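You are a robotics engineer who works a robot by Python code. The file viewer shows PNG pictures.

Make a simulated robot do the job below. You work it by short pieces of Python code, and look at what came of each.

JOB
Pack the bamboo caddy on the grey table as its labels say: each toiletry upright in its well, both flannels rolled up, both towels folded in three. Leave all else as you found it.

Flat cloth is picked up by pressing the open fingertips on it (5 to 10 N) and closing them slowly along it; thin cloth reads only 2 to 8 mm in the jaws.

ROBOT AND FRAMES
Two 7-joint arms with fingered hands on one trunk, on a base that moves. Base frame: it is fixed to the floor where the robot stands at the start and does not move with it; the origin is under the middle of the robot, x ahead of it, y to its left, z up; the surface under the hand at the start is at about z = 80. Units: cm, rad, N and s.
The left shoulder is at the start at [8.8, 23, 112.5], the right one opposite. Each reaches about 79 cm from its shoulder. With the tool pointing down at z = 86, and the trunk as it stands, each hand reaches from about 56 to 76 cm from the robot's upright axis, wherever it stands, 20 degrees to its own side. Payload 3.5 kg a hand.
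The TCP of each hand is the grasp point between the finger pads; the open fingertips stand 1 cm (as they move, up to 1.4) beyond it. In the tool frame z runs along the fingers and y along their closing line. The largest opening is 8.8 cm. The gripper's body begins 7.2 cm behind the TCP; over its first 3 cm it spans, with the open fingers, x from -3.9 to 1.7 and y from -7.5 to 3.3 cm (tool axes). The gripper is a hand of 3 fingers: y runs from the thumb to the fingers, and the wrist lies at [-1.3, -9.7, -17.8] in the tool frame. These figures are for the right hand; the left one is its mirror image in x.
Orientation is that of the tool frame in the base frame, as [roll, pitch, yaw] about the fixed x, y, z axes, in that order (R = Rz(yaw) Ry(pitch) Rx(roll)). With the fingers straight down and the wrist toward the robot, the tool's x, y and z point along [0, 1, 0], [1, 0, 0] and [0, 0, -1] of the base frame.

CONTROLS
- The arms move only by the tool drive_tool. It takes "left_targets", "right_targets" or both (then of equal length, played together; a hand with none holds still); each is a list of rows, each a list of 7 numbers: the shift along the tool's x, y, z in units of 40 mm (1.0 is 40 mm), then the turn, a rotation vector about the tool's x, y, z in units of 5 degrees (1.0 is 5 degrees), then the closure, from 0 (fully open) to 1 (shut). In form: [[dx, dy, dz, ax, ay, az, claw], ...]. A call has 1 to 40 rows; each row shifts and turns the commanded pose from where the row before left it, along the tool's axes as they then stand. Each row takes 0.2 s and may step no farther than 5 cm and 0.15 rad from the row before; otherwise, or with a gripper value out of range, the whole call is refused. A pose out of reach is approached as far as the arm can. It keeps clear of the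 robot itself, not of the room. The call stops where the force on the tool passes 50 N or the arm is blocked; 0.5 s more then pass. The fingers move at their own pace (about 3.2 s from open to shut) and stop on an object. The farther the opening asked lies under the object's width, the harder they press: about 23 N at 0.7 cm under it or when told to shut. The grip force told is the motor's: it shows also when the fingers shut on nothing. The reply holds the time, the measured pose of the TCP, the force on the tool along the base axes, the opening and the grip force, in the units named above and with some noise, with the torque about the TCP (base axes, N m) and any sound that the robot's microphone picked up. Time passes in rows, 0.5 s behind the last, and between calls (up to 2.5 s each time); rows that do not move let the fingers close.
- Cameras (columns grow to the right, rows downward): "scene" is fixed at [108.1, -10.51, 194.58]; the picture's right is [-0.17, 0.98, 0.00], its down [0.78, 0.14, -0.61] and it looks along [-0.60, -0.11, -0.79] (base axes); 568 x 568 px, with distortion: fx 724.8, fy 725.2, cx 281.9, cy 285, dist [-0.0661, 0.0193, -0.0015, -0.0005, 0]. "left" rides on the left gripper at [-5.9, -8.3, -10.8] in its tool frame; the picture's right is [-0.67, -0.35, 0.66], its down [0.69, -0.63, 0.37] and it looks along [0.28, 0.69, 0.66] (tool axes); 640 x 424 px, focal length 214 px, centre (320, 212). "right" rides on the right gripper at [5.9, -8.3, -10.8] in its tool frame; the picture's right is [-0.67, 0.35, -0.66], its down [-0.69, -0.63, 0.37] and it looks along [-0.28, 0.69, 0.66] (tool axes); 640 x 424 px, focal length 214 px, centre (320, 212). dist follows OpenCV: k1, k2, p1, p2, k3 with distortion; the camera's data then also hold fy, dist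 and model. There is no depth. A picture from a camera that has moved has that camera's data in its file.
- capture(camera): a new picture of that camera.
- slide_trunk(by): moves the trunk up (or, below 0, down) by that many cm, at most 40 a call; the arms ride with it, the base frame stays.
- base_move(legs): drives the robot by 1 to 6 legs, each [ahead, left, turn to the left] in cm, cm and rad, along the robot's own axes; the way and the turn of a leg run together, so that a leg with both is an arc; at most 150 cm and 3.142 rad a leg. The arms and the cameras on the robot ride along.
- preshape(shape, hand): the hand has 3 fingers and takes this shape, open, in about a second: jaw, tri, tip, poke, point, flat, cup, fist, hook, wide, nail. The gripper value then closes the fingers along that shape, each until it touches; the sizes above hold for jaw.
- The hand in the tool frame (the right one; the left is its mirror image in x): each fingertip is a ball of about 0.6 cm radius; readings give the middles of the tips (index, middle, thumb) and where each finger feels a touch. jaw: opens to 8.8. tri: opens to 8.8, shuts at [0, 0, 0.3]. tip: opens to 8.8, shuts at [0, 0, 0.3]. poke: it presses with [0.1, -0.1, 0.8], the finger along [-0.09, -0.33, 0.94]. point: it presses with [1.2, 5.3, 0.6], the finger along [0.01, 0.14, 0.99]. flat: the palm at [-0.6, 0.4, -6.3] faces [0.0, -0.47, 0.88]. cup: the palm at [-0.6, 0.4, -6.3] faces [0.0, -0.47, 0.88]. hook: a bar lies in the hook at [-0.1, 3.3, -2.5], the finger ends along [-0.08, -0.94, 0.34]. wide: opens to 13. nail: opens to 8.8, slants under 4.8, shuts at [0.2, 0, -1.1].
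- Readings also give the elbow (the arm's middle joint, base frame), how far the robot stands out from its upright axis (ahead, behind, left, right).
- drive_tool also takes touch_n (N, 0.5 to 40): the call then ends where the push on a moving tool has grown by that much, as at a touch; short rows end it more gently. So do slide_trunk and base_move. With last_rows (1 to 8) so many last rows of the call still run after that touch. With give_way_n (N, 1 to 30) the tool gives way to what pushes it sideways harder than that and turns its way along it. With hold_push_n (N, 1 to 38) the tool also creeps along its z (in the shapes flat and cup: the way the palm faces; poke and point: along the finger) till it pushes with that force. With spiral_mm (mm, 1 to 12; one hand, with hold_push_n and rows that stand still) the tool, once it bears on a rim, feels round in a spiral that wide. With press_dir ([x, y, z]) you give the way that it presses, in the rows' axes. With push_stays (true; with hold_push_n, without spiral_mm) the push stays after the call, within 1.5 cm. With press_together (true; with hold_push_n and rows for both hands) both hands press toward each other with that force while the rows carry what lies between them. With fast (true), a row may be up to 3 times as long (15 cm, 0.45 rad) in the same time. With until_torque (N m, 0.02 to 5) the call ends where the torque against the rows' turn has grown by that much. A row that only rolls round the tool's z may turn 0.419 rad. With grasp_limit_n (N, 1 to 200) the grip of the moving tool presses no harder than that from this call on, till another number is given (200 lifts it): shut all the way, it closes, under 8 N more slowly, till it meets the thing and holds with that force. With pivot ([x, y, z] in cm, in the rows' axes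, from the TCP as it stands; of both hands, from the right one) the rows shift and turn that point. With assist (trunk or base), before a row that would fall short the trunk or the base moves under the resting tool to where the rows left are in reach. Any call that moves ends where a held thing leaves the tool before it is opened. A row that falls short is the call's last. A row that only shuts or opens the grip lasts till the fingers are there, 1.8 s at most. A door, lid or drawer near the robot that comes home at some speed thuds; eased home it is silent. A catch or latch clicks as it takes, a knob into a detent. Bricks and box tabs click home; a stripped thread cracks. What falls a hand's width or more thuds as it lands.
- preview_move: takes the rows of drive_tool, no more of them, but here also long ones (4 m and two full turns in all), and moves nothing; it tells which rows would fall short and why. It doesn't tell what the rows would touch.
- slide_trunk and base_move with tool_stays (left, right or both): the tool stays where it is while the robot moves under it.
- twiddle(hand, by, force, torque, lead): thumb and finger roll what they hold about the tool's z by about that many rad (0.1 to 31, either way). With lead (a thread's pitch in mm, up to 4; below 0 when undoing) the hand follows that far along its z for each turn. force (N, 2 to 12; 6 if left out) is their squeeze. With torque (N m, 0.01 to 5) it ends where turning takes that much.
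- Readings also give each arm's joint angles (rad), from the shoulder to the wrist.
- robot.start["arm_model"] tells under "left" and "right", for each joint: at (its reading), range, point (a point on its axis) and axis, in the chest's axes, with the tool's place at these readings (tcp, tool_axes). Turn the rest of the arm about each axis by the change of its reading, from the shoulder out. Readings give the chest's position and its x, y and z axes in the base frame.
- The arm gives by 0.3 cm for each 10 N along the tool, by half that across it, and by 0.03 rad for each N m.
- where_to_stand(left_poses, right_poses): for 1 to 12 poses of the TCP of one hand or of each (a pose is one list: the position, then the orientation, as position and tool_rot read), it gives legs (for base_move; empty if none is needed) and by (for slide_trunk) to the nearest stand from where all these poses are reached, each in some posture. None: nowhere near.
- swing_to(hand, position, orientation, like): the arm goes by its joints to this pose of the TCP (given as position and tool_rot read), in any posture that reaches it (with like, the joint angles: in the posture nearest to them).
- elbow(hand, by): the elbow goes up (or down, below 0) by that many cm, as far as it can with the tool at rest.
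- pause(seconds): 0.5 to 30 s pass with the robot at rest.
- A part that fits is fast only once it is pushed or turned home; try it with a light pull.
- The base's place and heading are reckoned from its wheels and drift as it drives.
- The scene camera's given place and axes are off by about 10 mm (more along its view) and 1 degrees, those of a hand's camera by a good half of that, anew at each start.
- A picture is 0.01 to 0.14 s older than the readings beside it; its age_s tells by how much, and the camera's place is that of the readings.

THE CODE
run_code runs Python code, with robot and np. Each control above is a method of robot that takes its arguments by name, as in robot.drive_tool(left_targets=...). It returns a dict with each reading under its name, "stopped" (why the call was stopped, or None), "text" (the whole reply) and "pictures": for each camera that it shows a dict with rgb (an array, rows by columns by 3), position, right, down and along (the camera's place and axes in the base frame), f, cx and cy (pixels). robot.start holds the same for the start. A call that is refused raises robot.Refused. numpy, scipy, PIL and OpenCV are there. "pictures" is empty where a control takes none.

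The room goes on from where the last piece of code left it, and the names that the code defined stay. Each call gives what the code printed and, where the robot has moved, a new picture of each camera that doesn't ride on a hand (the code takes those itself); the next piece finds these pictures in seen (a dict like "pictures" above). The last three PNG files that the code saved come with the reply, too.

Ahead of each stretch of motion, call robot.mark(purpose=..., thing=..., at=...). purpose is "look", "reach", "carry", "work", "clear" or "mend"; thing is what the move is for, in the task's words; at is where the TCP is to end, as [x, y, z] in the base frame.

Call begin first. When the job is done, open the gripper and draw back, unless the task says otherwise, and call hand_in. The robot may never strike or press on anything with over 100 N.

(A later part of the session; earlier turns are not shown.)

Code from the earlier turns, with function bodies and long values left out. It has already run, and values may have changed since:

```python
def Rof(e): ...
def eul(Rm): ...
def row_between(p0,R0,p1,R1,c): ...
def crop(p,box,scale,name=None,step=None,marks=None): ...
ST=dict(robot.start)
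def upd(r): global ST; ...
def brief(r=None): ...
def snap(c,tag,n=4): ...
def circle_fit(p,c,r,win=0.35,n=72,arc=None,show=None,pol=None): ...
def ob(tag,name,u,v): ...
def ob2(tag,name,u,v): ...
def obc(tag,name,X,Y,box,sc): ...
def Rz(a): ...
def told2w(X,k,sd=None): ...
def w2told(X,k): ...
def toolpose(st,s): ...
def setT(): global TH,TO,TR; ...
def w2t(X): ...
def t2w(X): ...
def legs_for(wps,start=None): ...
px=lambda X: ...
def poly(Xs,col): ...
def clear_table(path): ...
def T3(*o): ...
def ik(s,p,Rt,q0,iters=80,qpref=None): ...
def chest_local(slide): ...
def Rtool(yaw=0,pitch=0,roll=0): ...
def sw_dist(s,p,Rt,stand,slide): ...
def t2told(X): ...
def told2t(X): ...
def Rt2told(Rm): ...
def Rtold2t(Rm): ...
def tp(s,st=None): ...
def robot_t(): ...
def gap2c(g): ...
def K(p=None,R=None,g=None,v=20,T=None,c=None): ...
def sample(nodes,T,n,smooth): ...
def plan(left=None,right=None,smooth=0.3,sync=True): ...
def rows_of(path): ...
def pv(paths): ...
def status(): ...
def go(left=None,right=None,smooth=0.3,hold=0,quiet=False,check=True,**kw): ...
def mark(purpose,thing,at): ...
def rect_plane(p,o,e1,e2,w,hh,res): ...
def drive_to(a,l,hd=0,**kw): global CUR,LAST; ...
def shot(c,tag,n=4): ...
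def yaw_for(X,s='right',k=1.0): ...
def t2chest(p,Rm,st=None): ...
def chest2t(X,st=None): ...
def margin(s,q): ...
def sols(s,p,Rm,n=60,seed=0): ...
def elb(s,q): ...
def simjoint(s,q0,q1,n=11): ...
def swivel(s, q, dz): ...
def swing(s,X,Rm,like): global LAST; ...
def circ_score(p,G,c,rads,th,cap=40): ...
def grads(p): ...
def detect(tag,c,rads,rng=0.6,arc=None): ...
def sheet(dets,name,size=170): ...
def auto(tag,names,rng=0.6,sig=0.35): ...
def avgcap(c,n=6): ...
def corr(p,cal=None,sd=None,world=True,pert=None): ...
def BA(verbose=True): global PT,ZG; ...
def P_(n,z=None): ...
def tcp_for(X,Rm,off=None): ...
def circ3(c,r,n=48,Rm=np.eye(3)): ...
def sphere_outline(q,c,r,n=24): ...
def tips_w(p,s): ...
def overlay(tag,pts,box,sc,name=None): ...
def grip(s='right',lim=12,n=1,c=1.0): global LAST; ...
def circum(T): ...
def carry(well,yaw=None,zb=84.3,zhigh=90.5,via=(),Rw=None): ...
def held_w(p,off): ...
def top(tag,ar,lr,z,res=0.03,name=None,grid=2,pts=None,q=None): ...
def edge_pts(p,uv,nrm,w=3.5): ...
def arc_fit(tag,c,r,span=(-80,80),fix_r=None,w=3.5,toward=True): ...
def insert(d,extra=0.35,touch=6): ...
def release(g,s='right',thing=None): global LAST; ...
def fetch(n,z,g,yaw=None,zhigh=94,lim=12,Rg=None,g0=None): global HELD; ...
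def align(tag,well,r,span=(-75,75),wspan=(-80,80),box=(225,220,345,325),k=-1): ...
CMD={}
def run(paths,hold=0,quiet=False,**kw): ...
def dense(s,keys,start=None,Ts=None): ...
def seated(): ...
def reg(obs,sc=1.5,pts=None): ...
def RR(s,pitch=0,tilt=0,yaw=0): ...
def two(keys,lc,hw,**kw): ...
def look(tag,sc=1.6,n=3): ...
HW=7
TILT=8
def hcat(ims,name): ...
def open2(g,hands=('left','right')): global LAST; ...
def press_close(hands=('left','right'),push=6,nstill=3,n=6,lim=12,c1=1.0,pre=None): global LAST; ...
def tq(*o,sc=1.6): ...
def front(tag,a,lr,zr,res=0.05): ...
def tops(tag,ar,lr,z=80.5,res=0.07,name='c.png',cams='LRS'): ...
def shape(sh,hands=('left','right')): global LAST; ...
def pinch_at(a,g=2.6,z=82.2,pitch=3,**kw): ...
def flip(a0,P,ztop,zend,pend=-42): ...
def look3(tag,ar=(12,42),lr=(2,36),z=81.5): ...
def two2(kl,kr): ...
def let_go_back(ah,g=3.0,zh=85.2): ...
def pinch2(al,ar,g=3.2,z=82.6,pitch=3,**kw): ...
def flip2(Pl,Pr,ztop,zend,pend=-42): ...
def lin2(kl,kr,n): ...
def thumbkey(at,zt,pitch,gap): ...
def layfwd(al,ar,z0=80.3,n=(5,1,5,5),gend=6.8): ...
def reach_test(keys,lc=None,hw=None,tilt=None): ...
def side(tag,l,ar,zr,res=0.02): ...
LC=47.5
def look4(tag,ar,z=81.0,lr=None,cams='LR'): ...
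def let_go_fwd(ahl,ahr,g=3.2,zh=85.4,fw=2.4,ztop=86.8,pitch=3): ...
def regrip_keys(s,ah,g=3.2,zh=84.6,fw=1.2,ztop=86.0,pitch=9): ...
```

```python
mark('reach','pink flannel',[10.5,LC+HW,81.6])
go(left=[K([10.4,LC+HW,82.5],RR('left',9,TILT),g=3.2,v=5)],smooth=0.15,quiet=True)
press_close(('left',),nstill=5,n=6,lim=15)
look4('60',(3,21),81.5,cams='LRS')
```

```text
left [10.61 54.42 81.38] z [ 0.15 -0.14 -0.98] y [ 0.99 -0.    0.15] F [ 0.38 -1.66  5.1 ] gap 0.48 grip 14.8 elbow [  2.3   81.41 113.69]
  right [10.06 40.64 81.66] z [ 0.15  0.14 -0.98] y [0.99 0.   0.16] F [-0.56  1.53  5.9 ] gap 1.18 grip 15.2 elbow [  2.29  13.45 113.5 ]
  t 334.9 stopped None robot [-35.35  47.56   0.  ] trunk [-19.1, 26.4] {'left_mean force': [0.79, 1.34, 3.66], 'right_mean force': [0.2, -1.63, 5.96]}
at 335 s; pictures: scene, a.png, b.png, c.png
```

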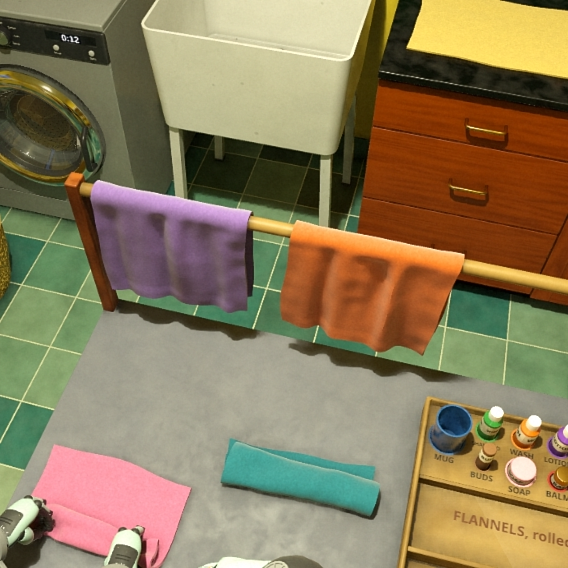

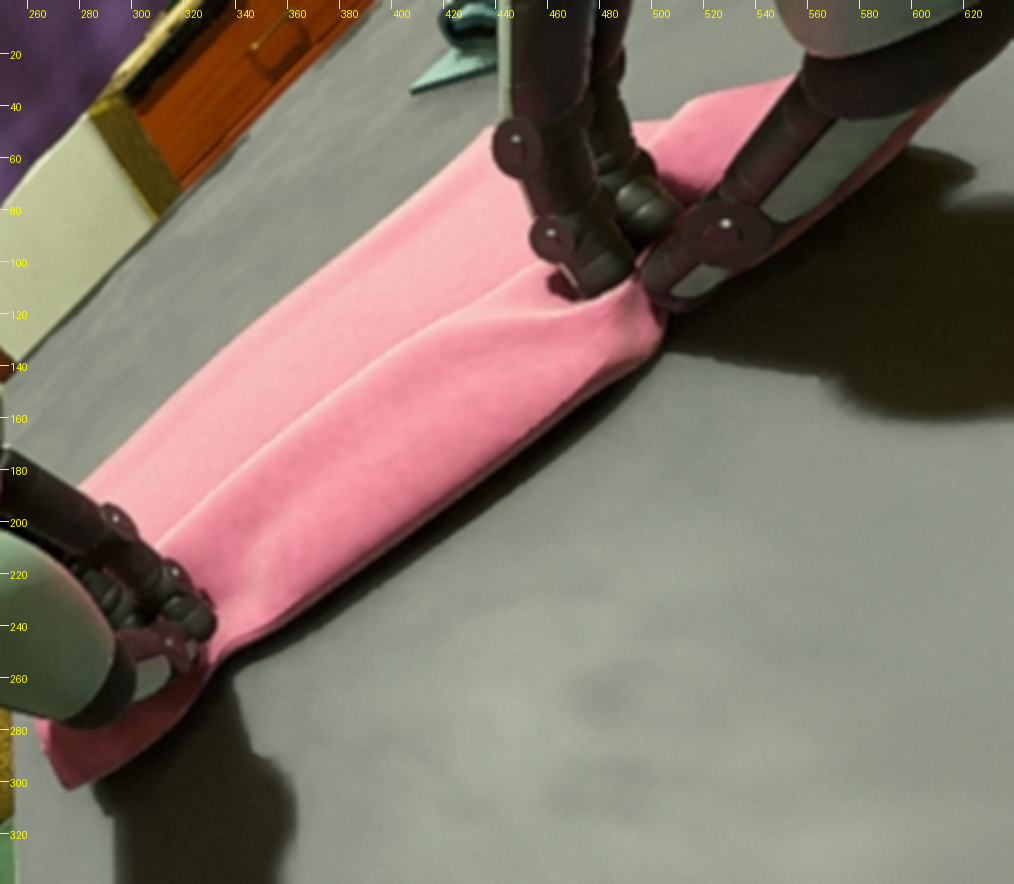

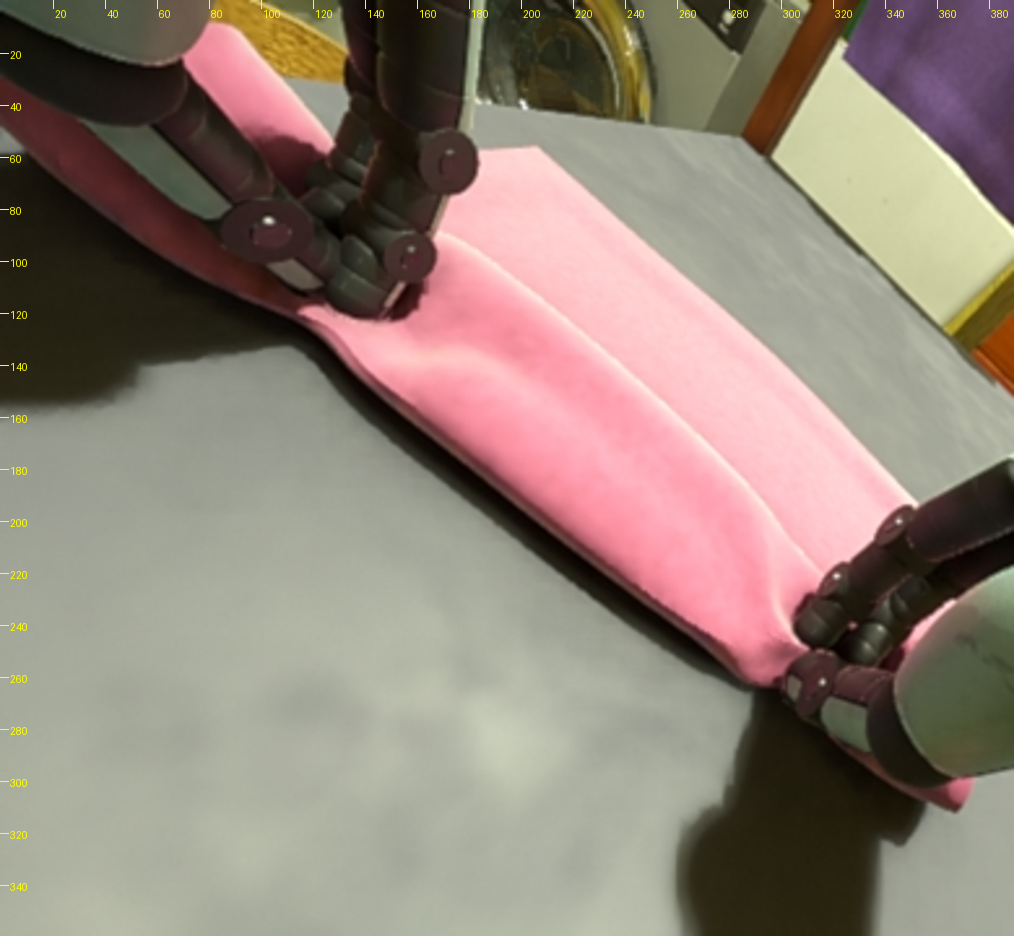

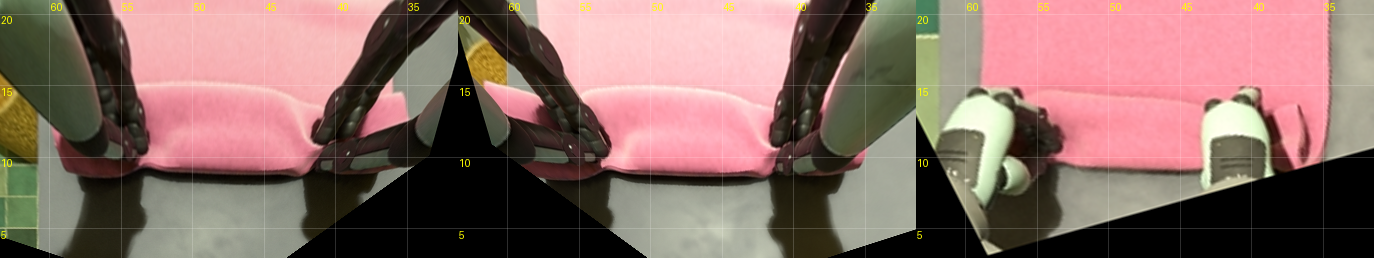

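```python
mark('work','pink flannel',[18.9,LC,83])
kl=[(11.2,83.0,0,0,5),(12.9,84.6,-14,0,5),(15.3,85.0,-30,0,5),(17.8,84.1,-42,0,5),(19.4,82.9,-42,0,4)]
kr=[(10.6,83.1,0,0,5),(12.1,84.5,-14,0,5),(14.3,84.8,-30,0,5),(16.6,84.0,-42,0,5),(18.2,82.9,-42,0,4)]
go(**two2(kl,kr),smooth=0.25,hold=1)
look4('61',(8,26),81.5,cams='LRS')
```

```text
left [11.69 54.49 83.38] z [-0.07 -0.14 -0.99] y [ 1.   -0.   -0.07] F [-2.48 -1.54  0.4 ] gap 0.0 grip 3.1 elbow [  1.59  82.   117.7 ]
  right [11.05 40.54 83.3 ] z [-0.07  0.14 -0.99] y [ 1.   -0.   -0.07] F [-1.53  0.65  1.4 ] gap 1.04 grip 14.9 elbow [  1.61  12.72 117.2 ]
  t 336.0 stopped stopped in row 4 (left hand): the held thing left the tool; the commanded pose is now the measured one robot [-35.35  47.56   0.  ] trunk [-19.1, 26.4] {}
at 337 s; pictures: scene, a.png, b.png, c.png
```

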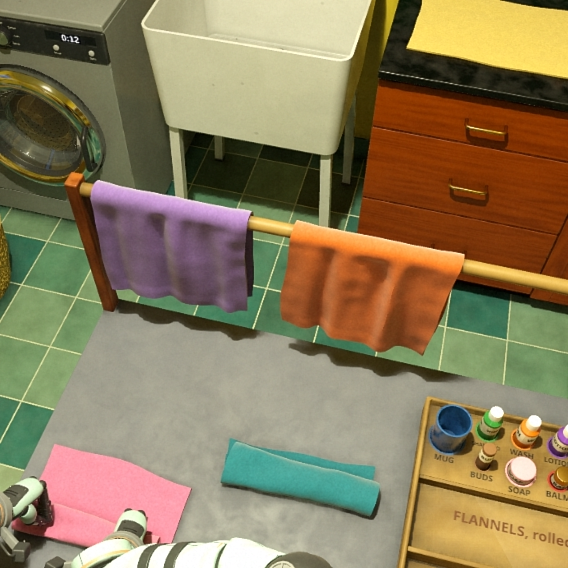

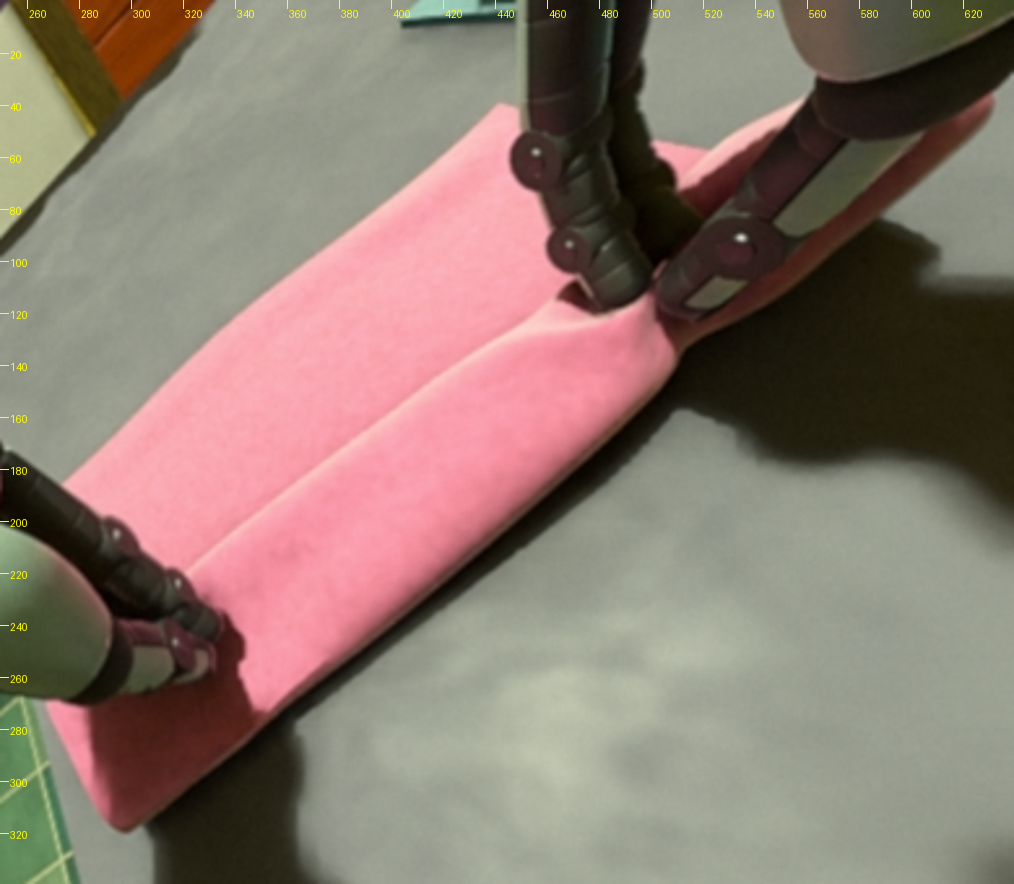

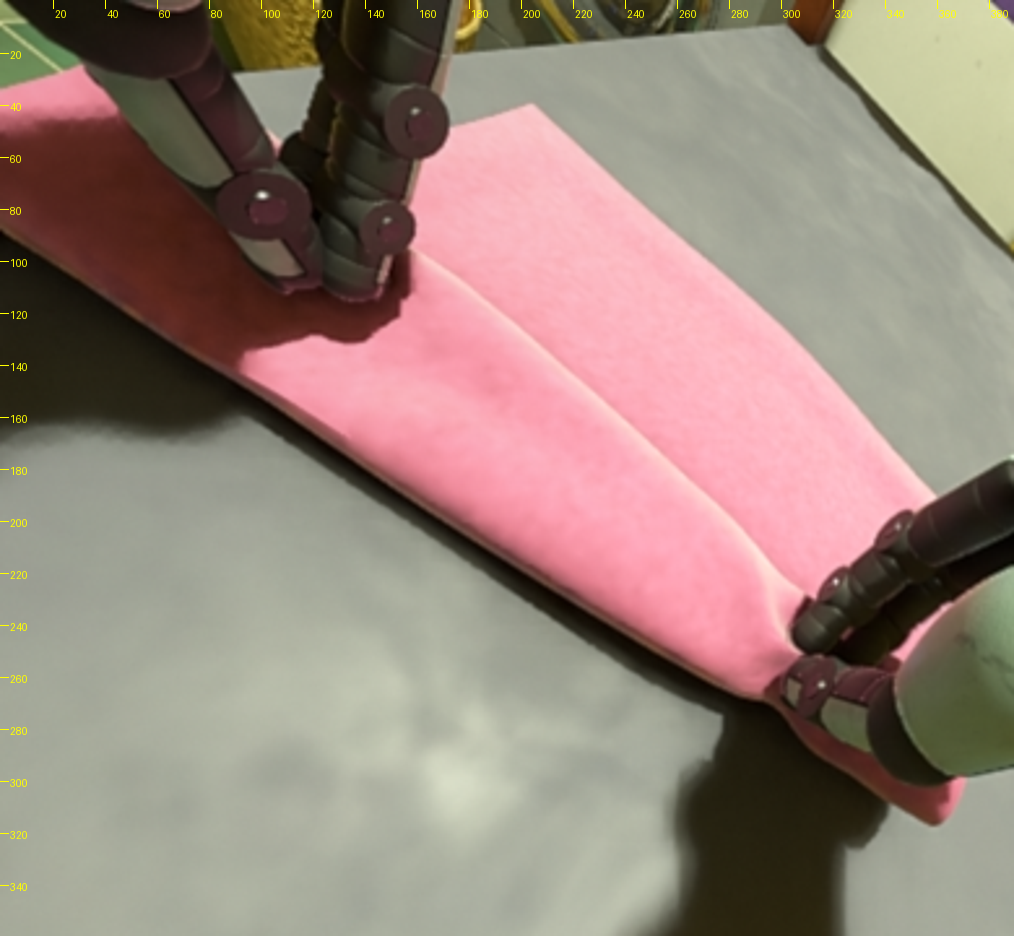

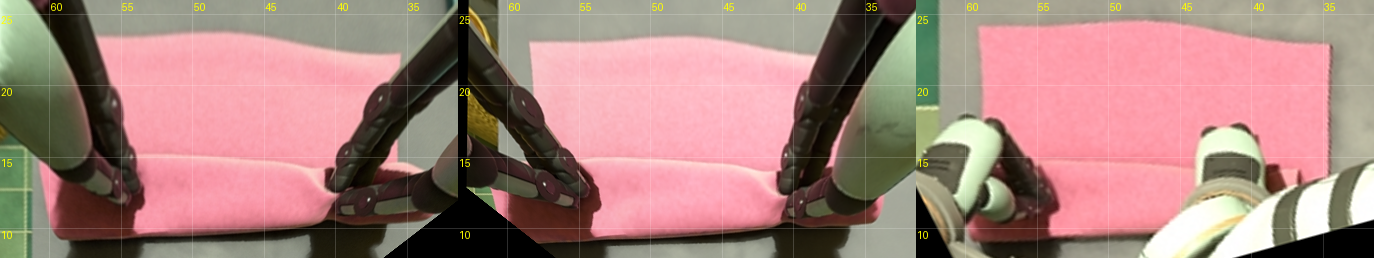

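```python
mark('mend','pink flannel',[10.8,LC+HW,81.6])
CMD['left']=None;CMD['right']=None
go(left=[K([11.4,LC+HW,84.5],RR('left',3,TILT),g=3.6,T=0.6),K([10.7,LC+HW,84.2],RR('left',9,TILT),g=3.6,T=0.5),K([10.7,LC+HW,82.5],RR('left',9,TILT),g=3.6,v=5)],smooth=0.2,quiet=True)
press_close(('left',),nstill=5,n=6,lim=15)
print(ST['left_fingertips'])
look4('62',(8,26),81.5,cams='LRS')
```

```text
left [10.85 54.35 81.56] z [ 0.15 -0.14 -0.98] y [ 0.99 -0.    0.15] F [-1.47 -2.68  6.  ] gap 0.87 grip 14.6 elbow [  2.3   81.41 113.8 ]
  right [11.03 40.5  83.28] z [-0.07  0.14 -0.99] y [ 1.   -0.   -0.07] F [-1.4   1.08  1.5 ] gap 0.73 grip 15.2 elbow [  1.61  12.72 117.1 ]
  t 345.3 stopped None robot [-35.35  47.56   0.  ] trunk [-19.1, 26.4] {'left_mean force': [1.01, 1.62, 4.01], 'right_mean force': [1.31, -0.99, 1.43]}
[[-0.41, 0.84, 0.3], [1.04, 0.84, 0.22], [-0.02, -0.54, 0.0]]
at 345 s; pictures: scene, a.png, b.png, c.png
```

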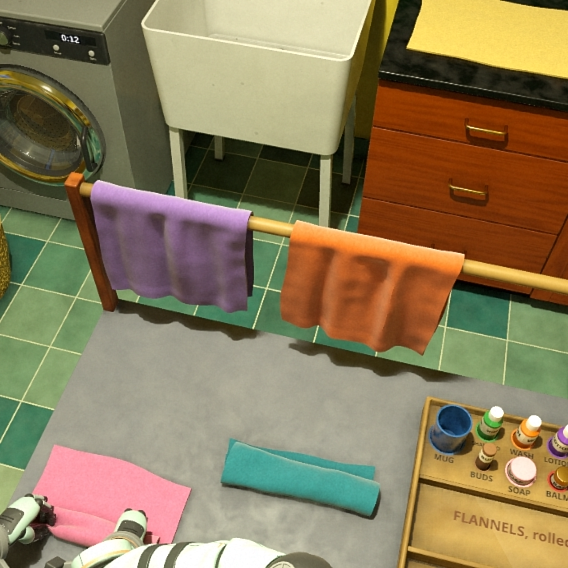

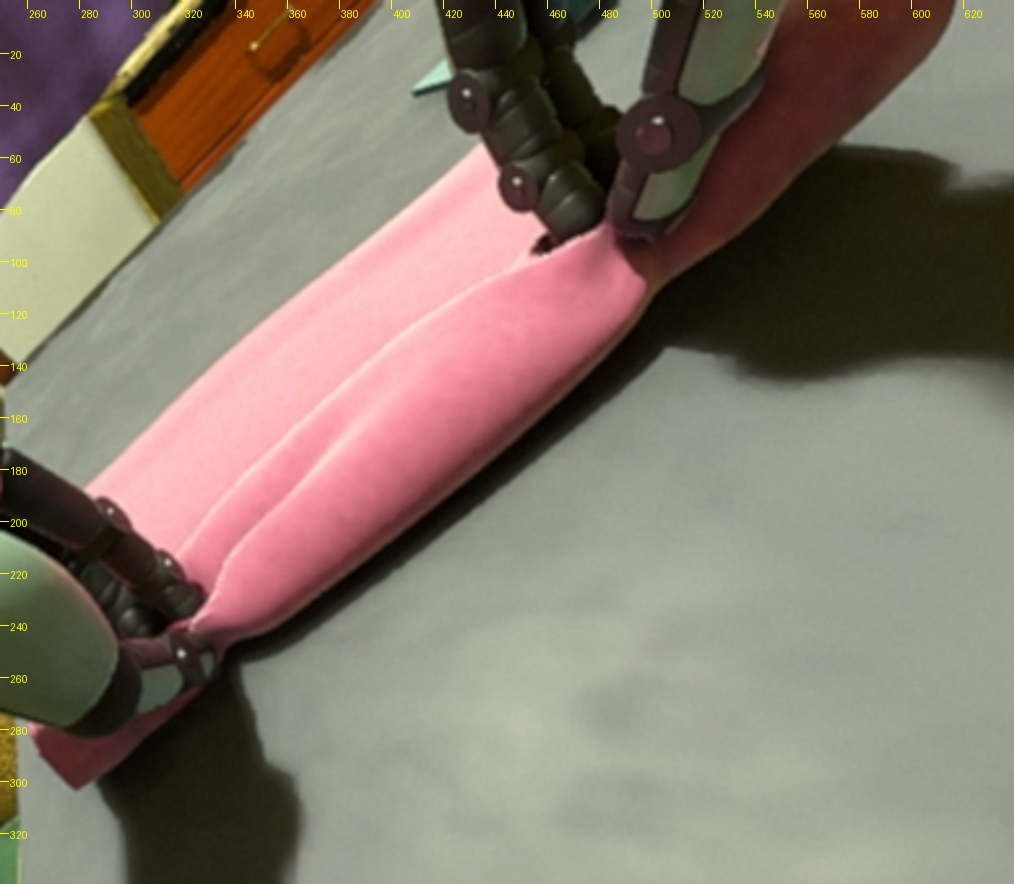

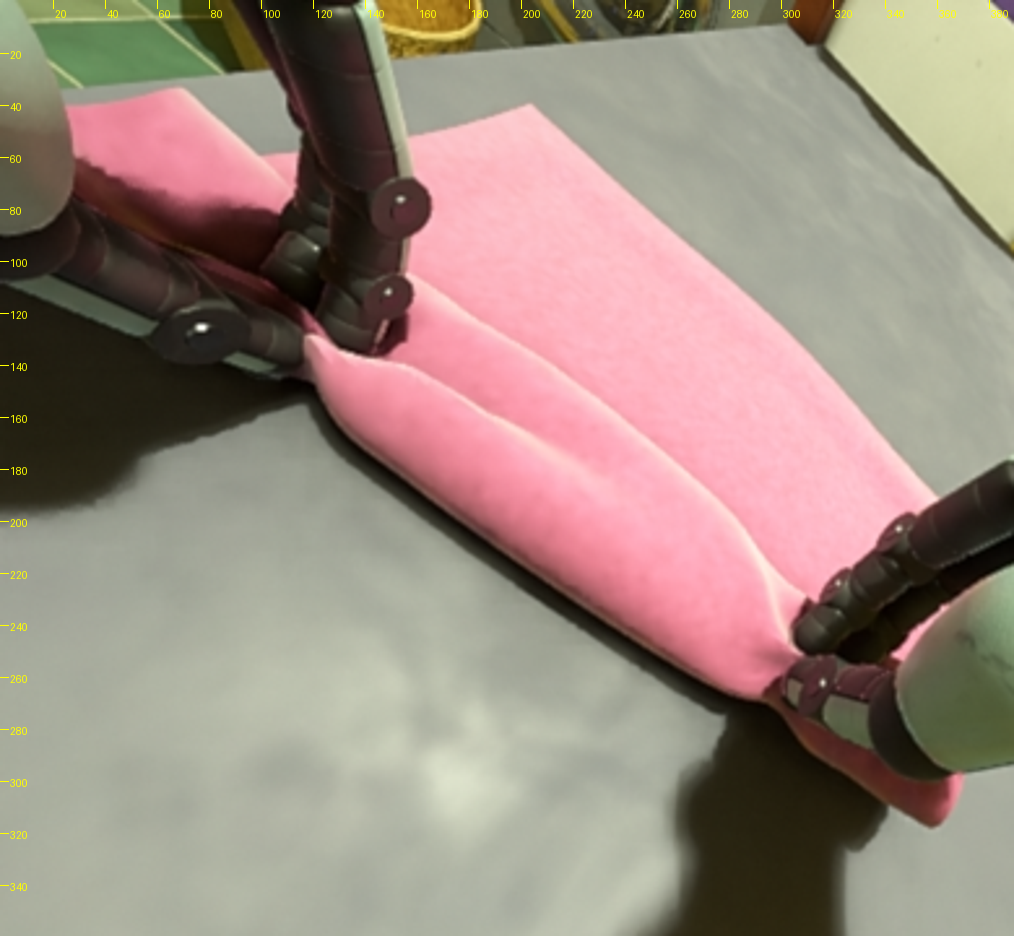

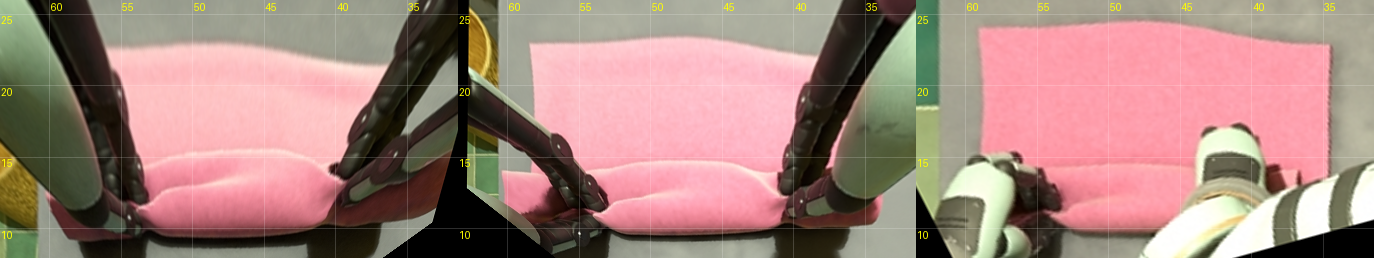

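```python
mark('work','pink flannel',[18.5,LC,83])
kl=[(11.4,83.1,-2,0,5),(12.8,84.5,-14,0,5),(15.0,84.8,-30,0,5),(17.3,84.0,-42,0,5),(18.8,82.9,-42,0,4)]
kr=[(11.2,83.5,-5,0,5),(12.3,84.5,-14,0,5),(14.4,84.8,-30,0,5),(16.6,84.0,-42,0,5),(18.2,82.9,-42,0,4)]
go(**two2(kl,kr),smooth=0.25,hold=1)
look4('63',(8,26),81.5,cams='LRS')
```

```text
left [18.8  54.51 82.8 ] z [-0.66 -0.14 -0.74] y [ 0.74 -0.   -0.67] F [ 0.86 -0.26  1.3 ] gap 0.5 grip 15.2 elbow [  3.53  76.55 113.8 ]
  right [18.25 40.54 82.9 ] z [-0.66  0.14 -0.74] y [ 0.75  0.   -0.67] F [-2.17  1.46  3.3 ] gap 0.67 grip 15.5 elbow [  3.46  17.91 113.7 ]
  t 348.2 stopped None robot [-35.35  47.56   0.  ] trunk [-19.1, 26.4] {}
at 348 s; pictures: scene, a.png, b.png, c.png
```

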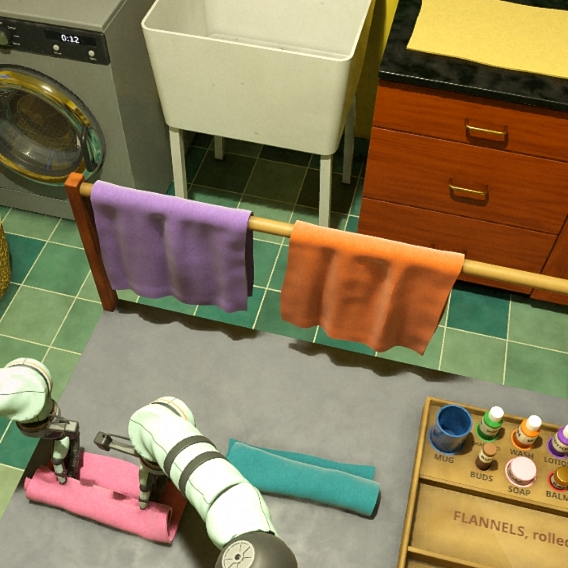

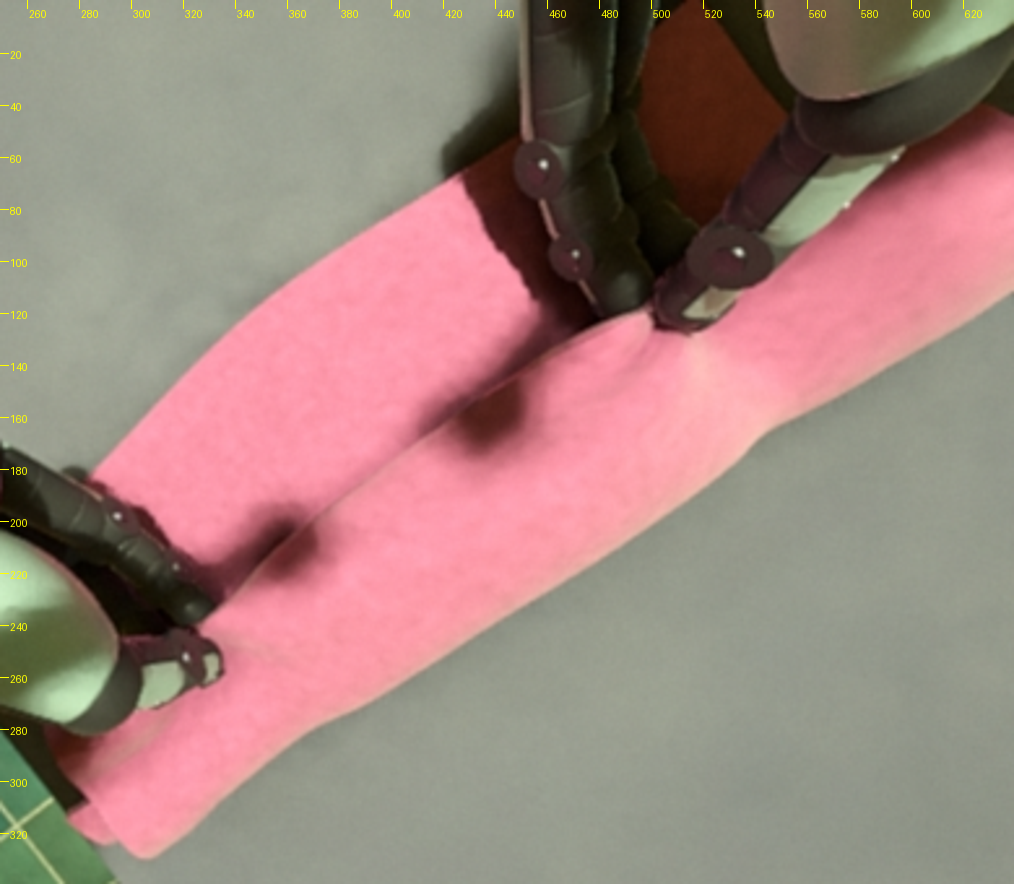

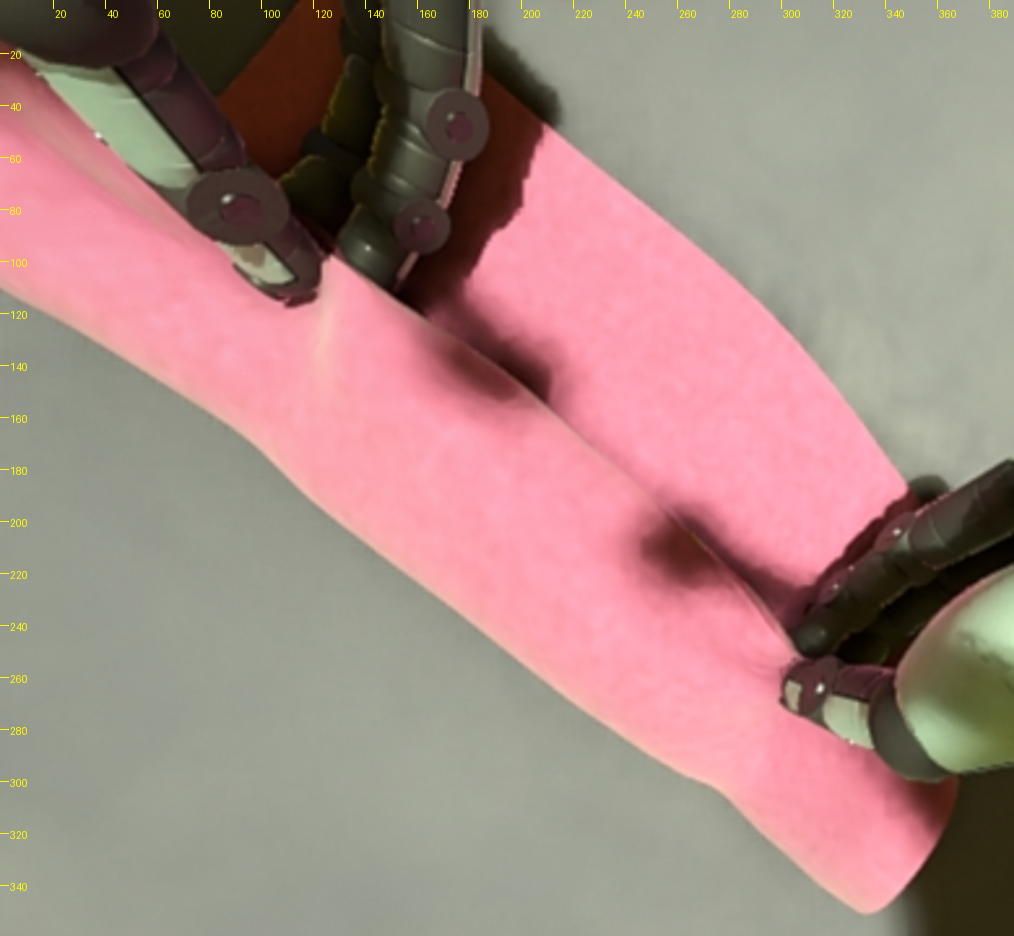

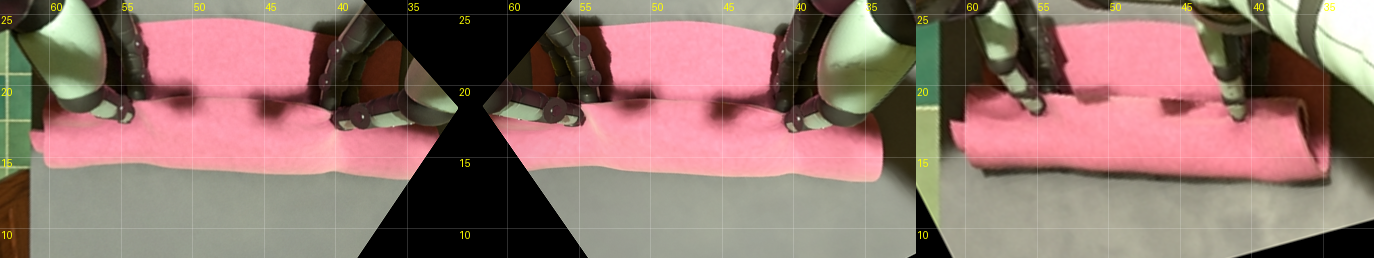

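```python
mark('reach','pink flannel',[15.3,LC,85.6])
go(left=regrip_keys('left',15.5,g=3.8,zh=85.8,fw=1.5,ztop=87.2,pitch=10),right=regrip_keys('right',15.1,g=3.8,zh=85.8,fw=1.5,ztop=87.2,pitch=10),smooth=0.3)
look4('64',(8,26),81.5,cams='LRS')
```

```text
left [15.44 54.52 85.85] z [ 0.18 -0.14 -0.97] y [0.98 0.   0.18] F [-0.05 -0.92  0.5 ] gap 3.78 grip 0.2 elbow [  1.64  81.1  119.  ]
  right [15.09 40.59 85.81] z [ 0.17  0.14 -0.98] y [ 0.99 -0.    0.17] F [ 0.74 -0.18  1.7 ] gap 3.67 grip 0.1 elbow [  1.75  13.66 118.5 ]
  t 351.9 stopped None robot [-35.35  47.56   0.  ] trunk [-19.1, 26.4] {}
at 352 s; pictures: scene, a.png, b.png, c.png
```

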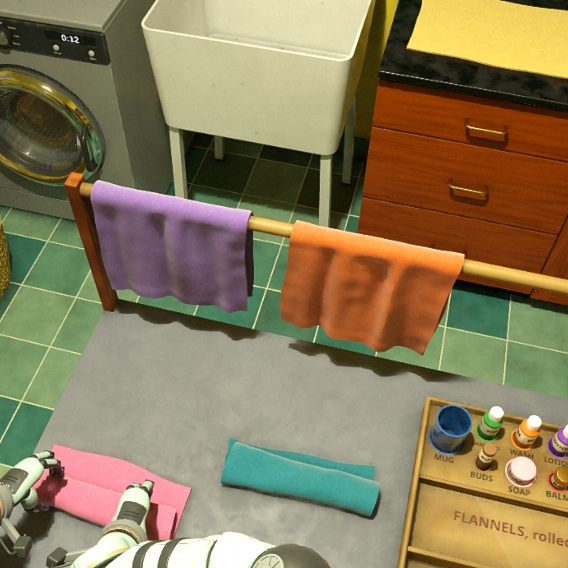

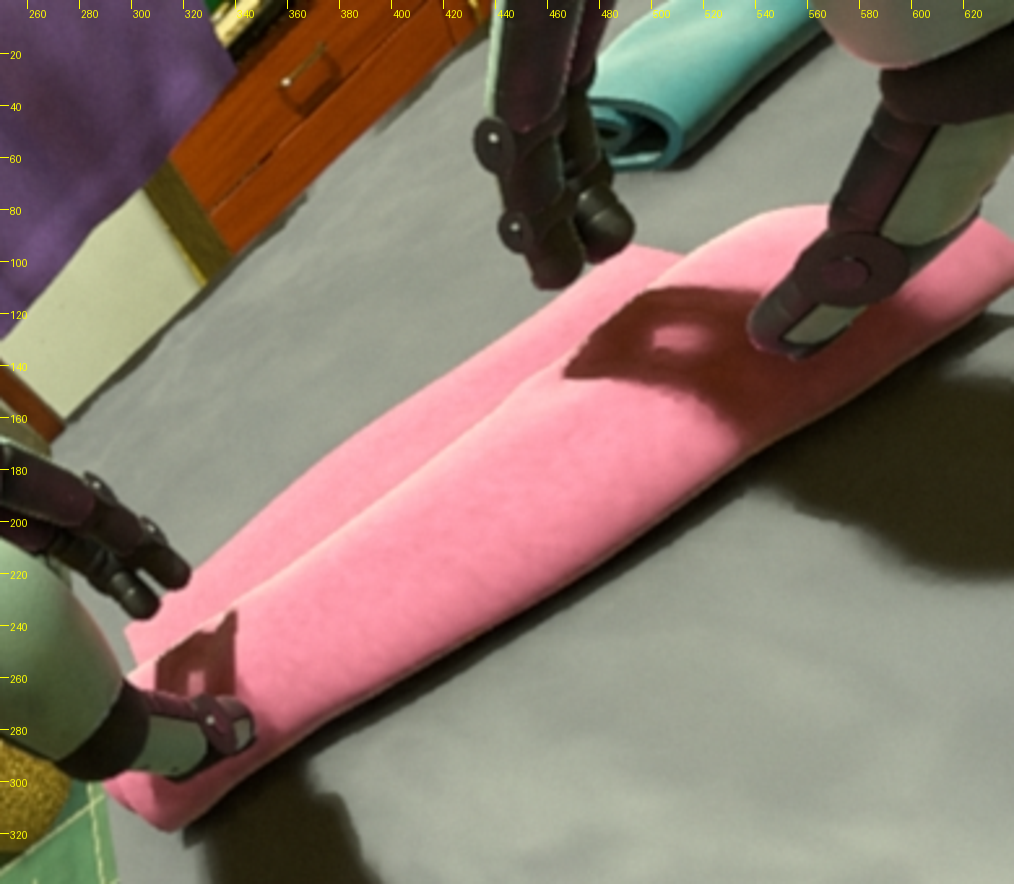

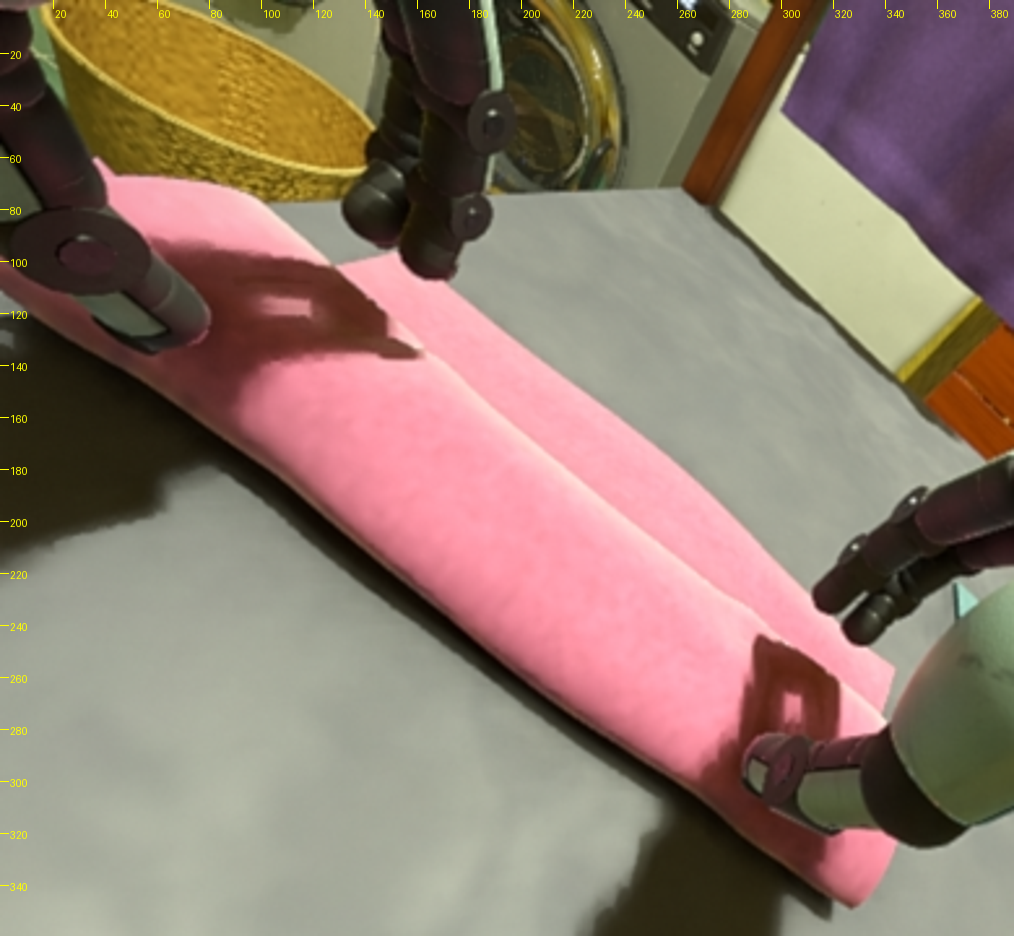

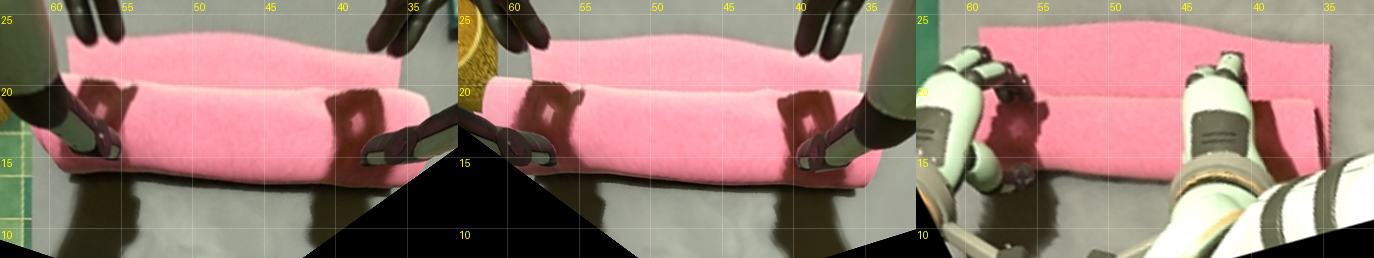

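```python
mark('reach','pink flannel',[15.1,LC,81.8])
go(**two2([(15.4,82.7,10,3.8,6)],[(14.7,82.7,10,3.8,6)]),smooth=0.15,quiet=True)
press_close(nstill=5,n=6,lim=15)
look4('65',(8,26),81.5,cams='LRS')
```

```text
left [15.62 54.33 81.66] z [ 0.17 -0.14 -0.98] y [ 0.98 -0.    0.18] F [-1.38 -0.23  5.3 ] gap 1.4 grip 15.2 elbow [  2.53  80.03 115.8 ]
  right [14.93 40.58 81.82] z [ 0.17  0.14 -0.97] y [0.98 0.01 0.18] F [0.89 0.76 7.  ] gap 1.2 grip 14.8 elbow [  2.39  14.08 115.1 ]
  t 358.7 stopped None robot [-35.35  47.56   0.  ] trunk [-19.1, 26.4] {'left_mean force': [1.17, -0.21, 3.22], 'right_mean force': [-0.38, -0.86, 4.12]}
at 359 s; pictures: scene, a.png, b.png, c.png
```

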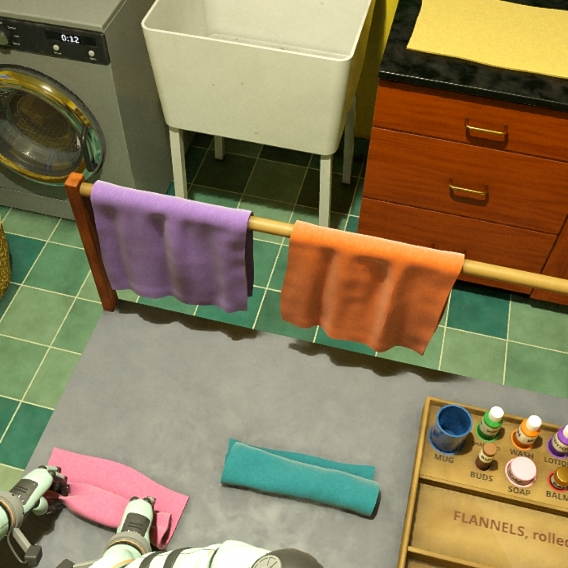

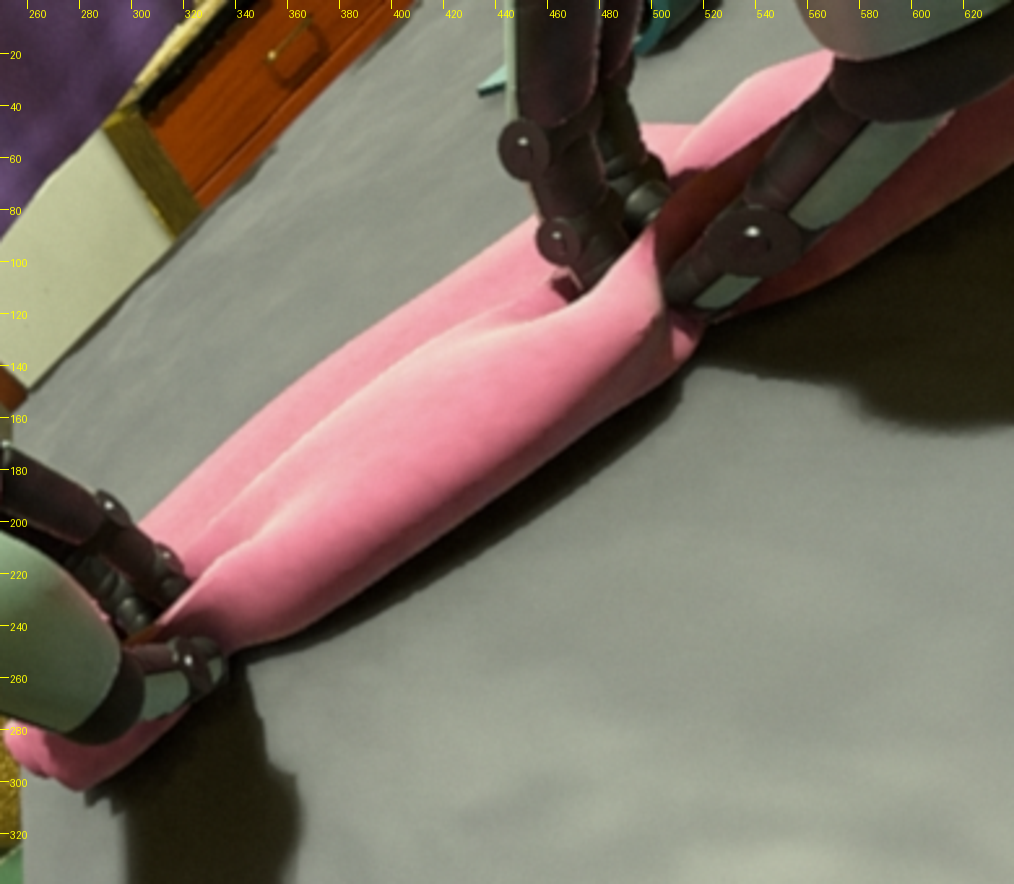

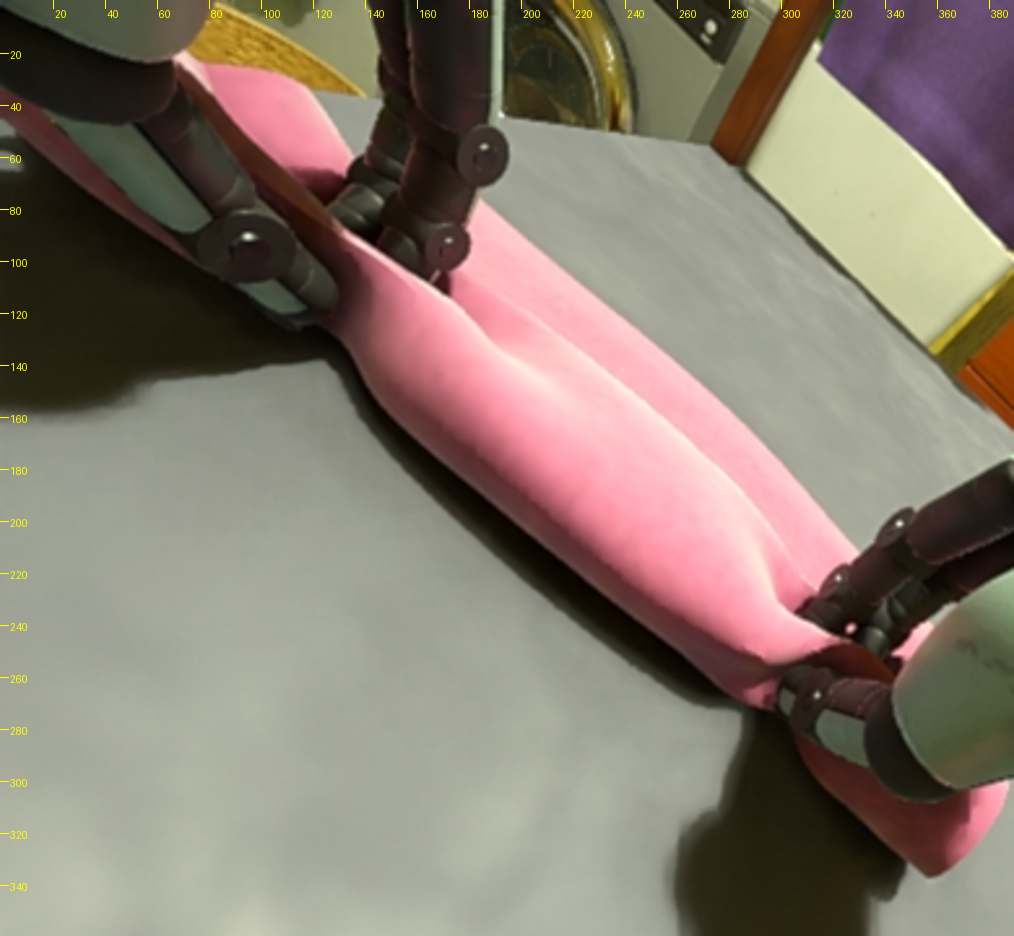

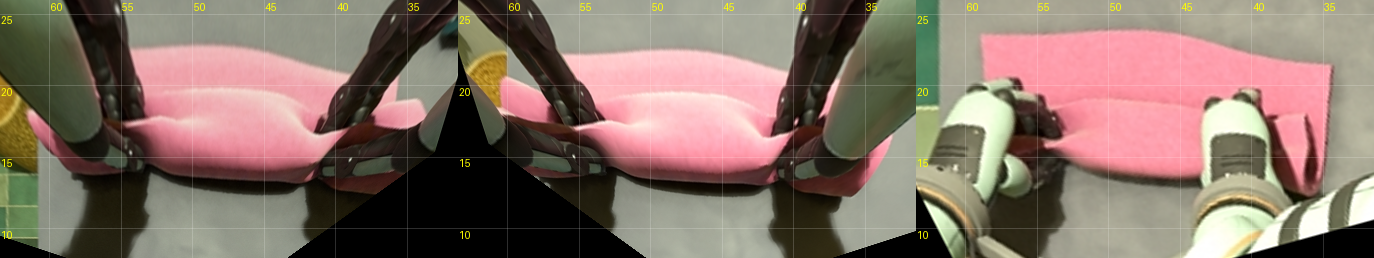

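```python
mark('work','pink flannel',[23.2,LC,83.2])
kl=[(15.9,83.2,-2,0,5),(17.2,84.6,-14,0,5),(19.4,85.0,-30,0,5),(21.8,84.3,-42,0,5),(23.4,83.2,-42,0,4)]
kr=[(15.2,83.3,-2,0,5),(16.5,84.6,-14,0,5),(18.7,85.0,-30,0,5),(21.0,84.3,-42,0,5),(22.6,83.2,-42,0,4)]
go(**two2(kl,kr),smooth=0.25,hold=1)
look4('66',(12,30),81.5,cams='LRS')
```

```text
left [23.51 54.46 82.95] z [-0.66 -0.14 -0.74] y [ 0.74  0.   -0.67] F [ 0.92 -0.65  2.  ] gap 0.78 grip 14.9 elbow [  4.07  72.18 112.  ]
  right [22.62 40.51 82.94] z [-0.66  0.14 -0.74] y [ 0.74 -0.   -0.67] F [-2.25  0.12  3.2 ] gap 0.39 grip 14.9 elbow [  4.12  21.77 112.3 ]
  t 361.8 stopped None robot [-35.35  47.56   0.  ] trunk [-19.1, 26.4] {}
at 362 s; pictures: scene, a.png, b.png, c.png
```

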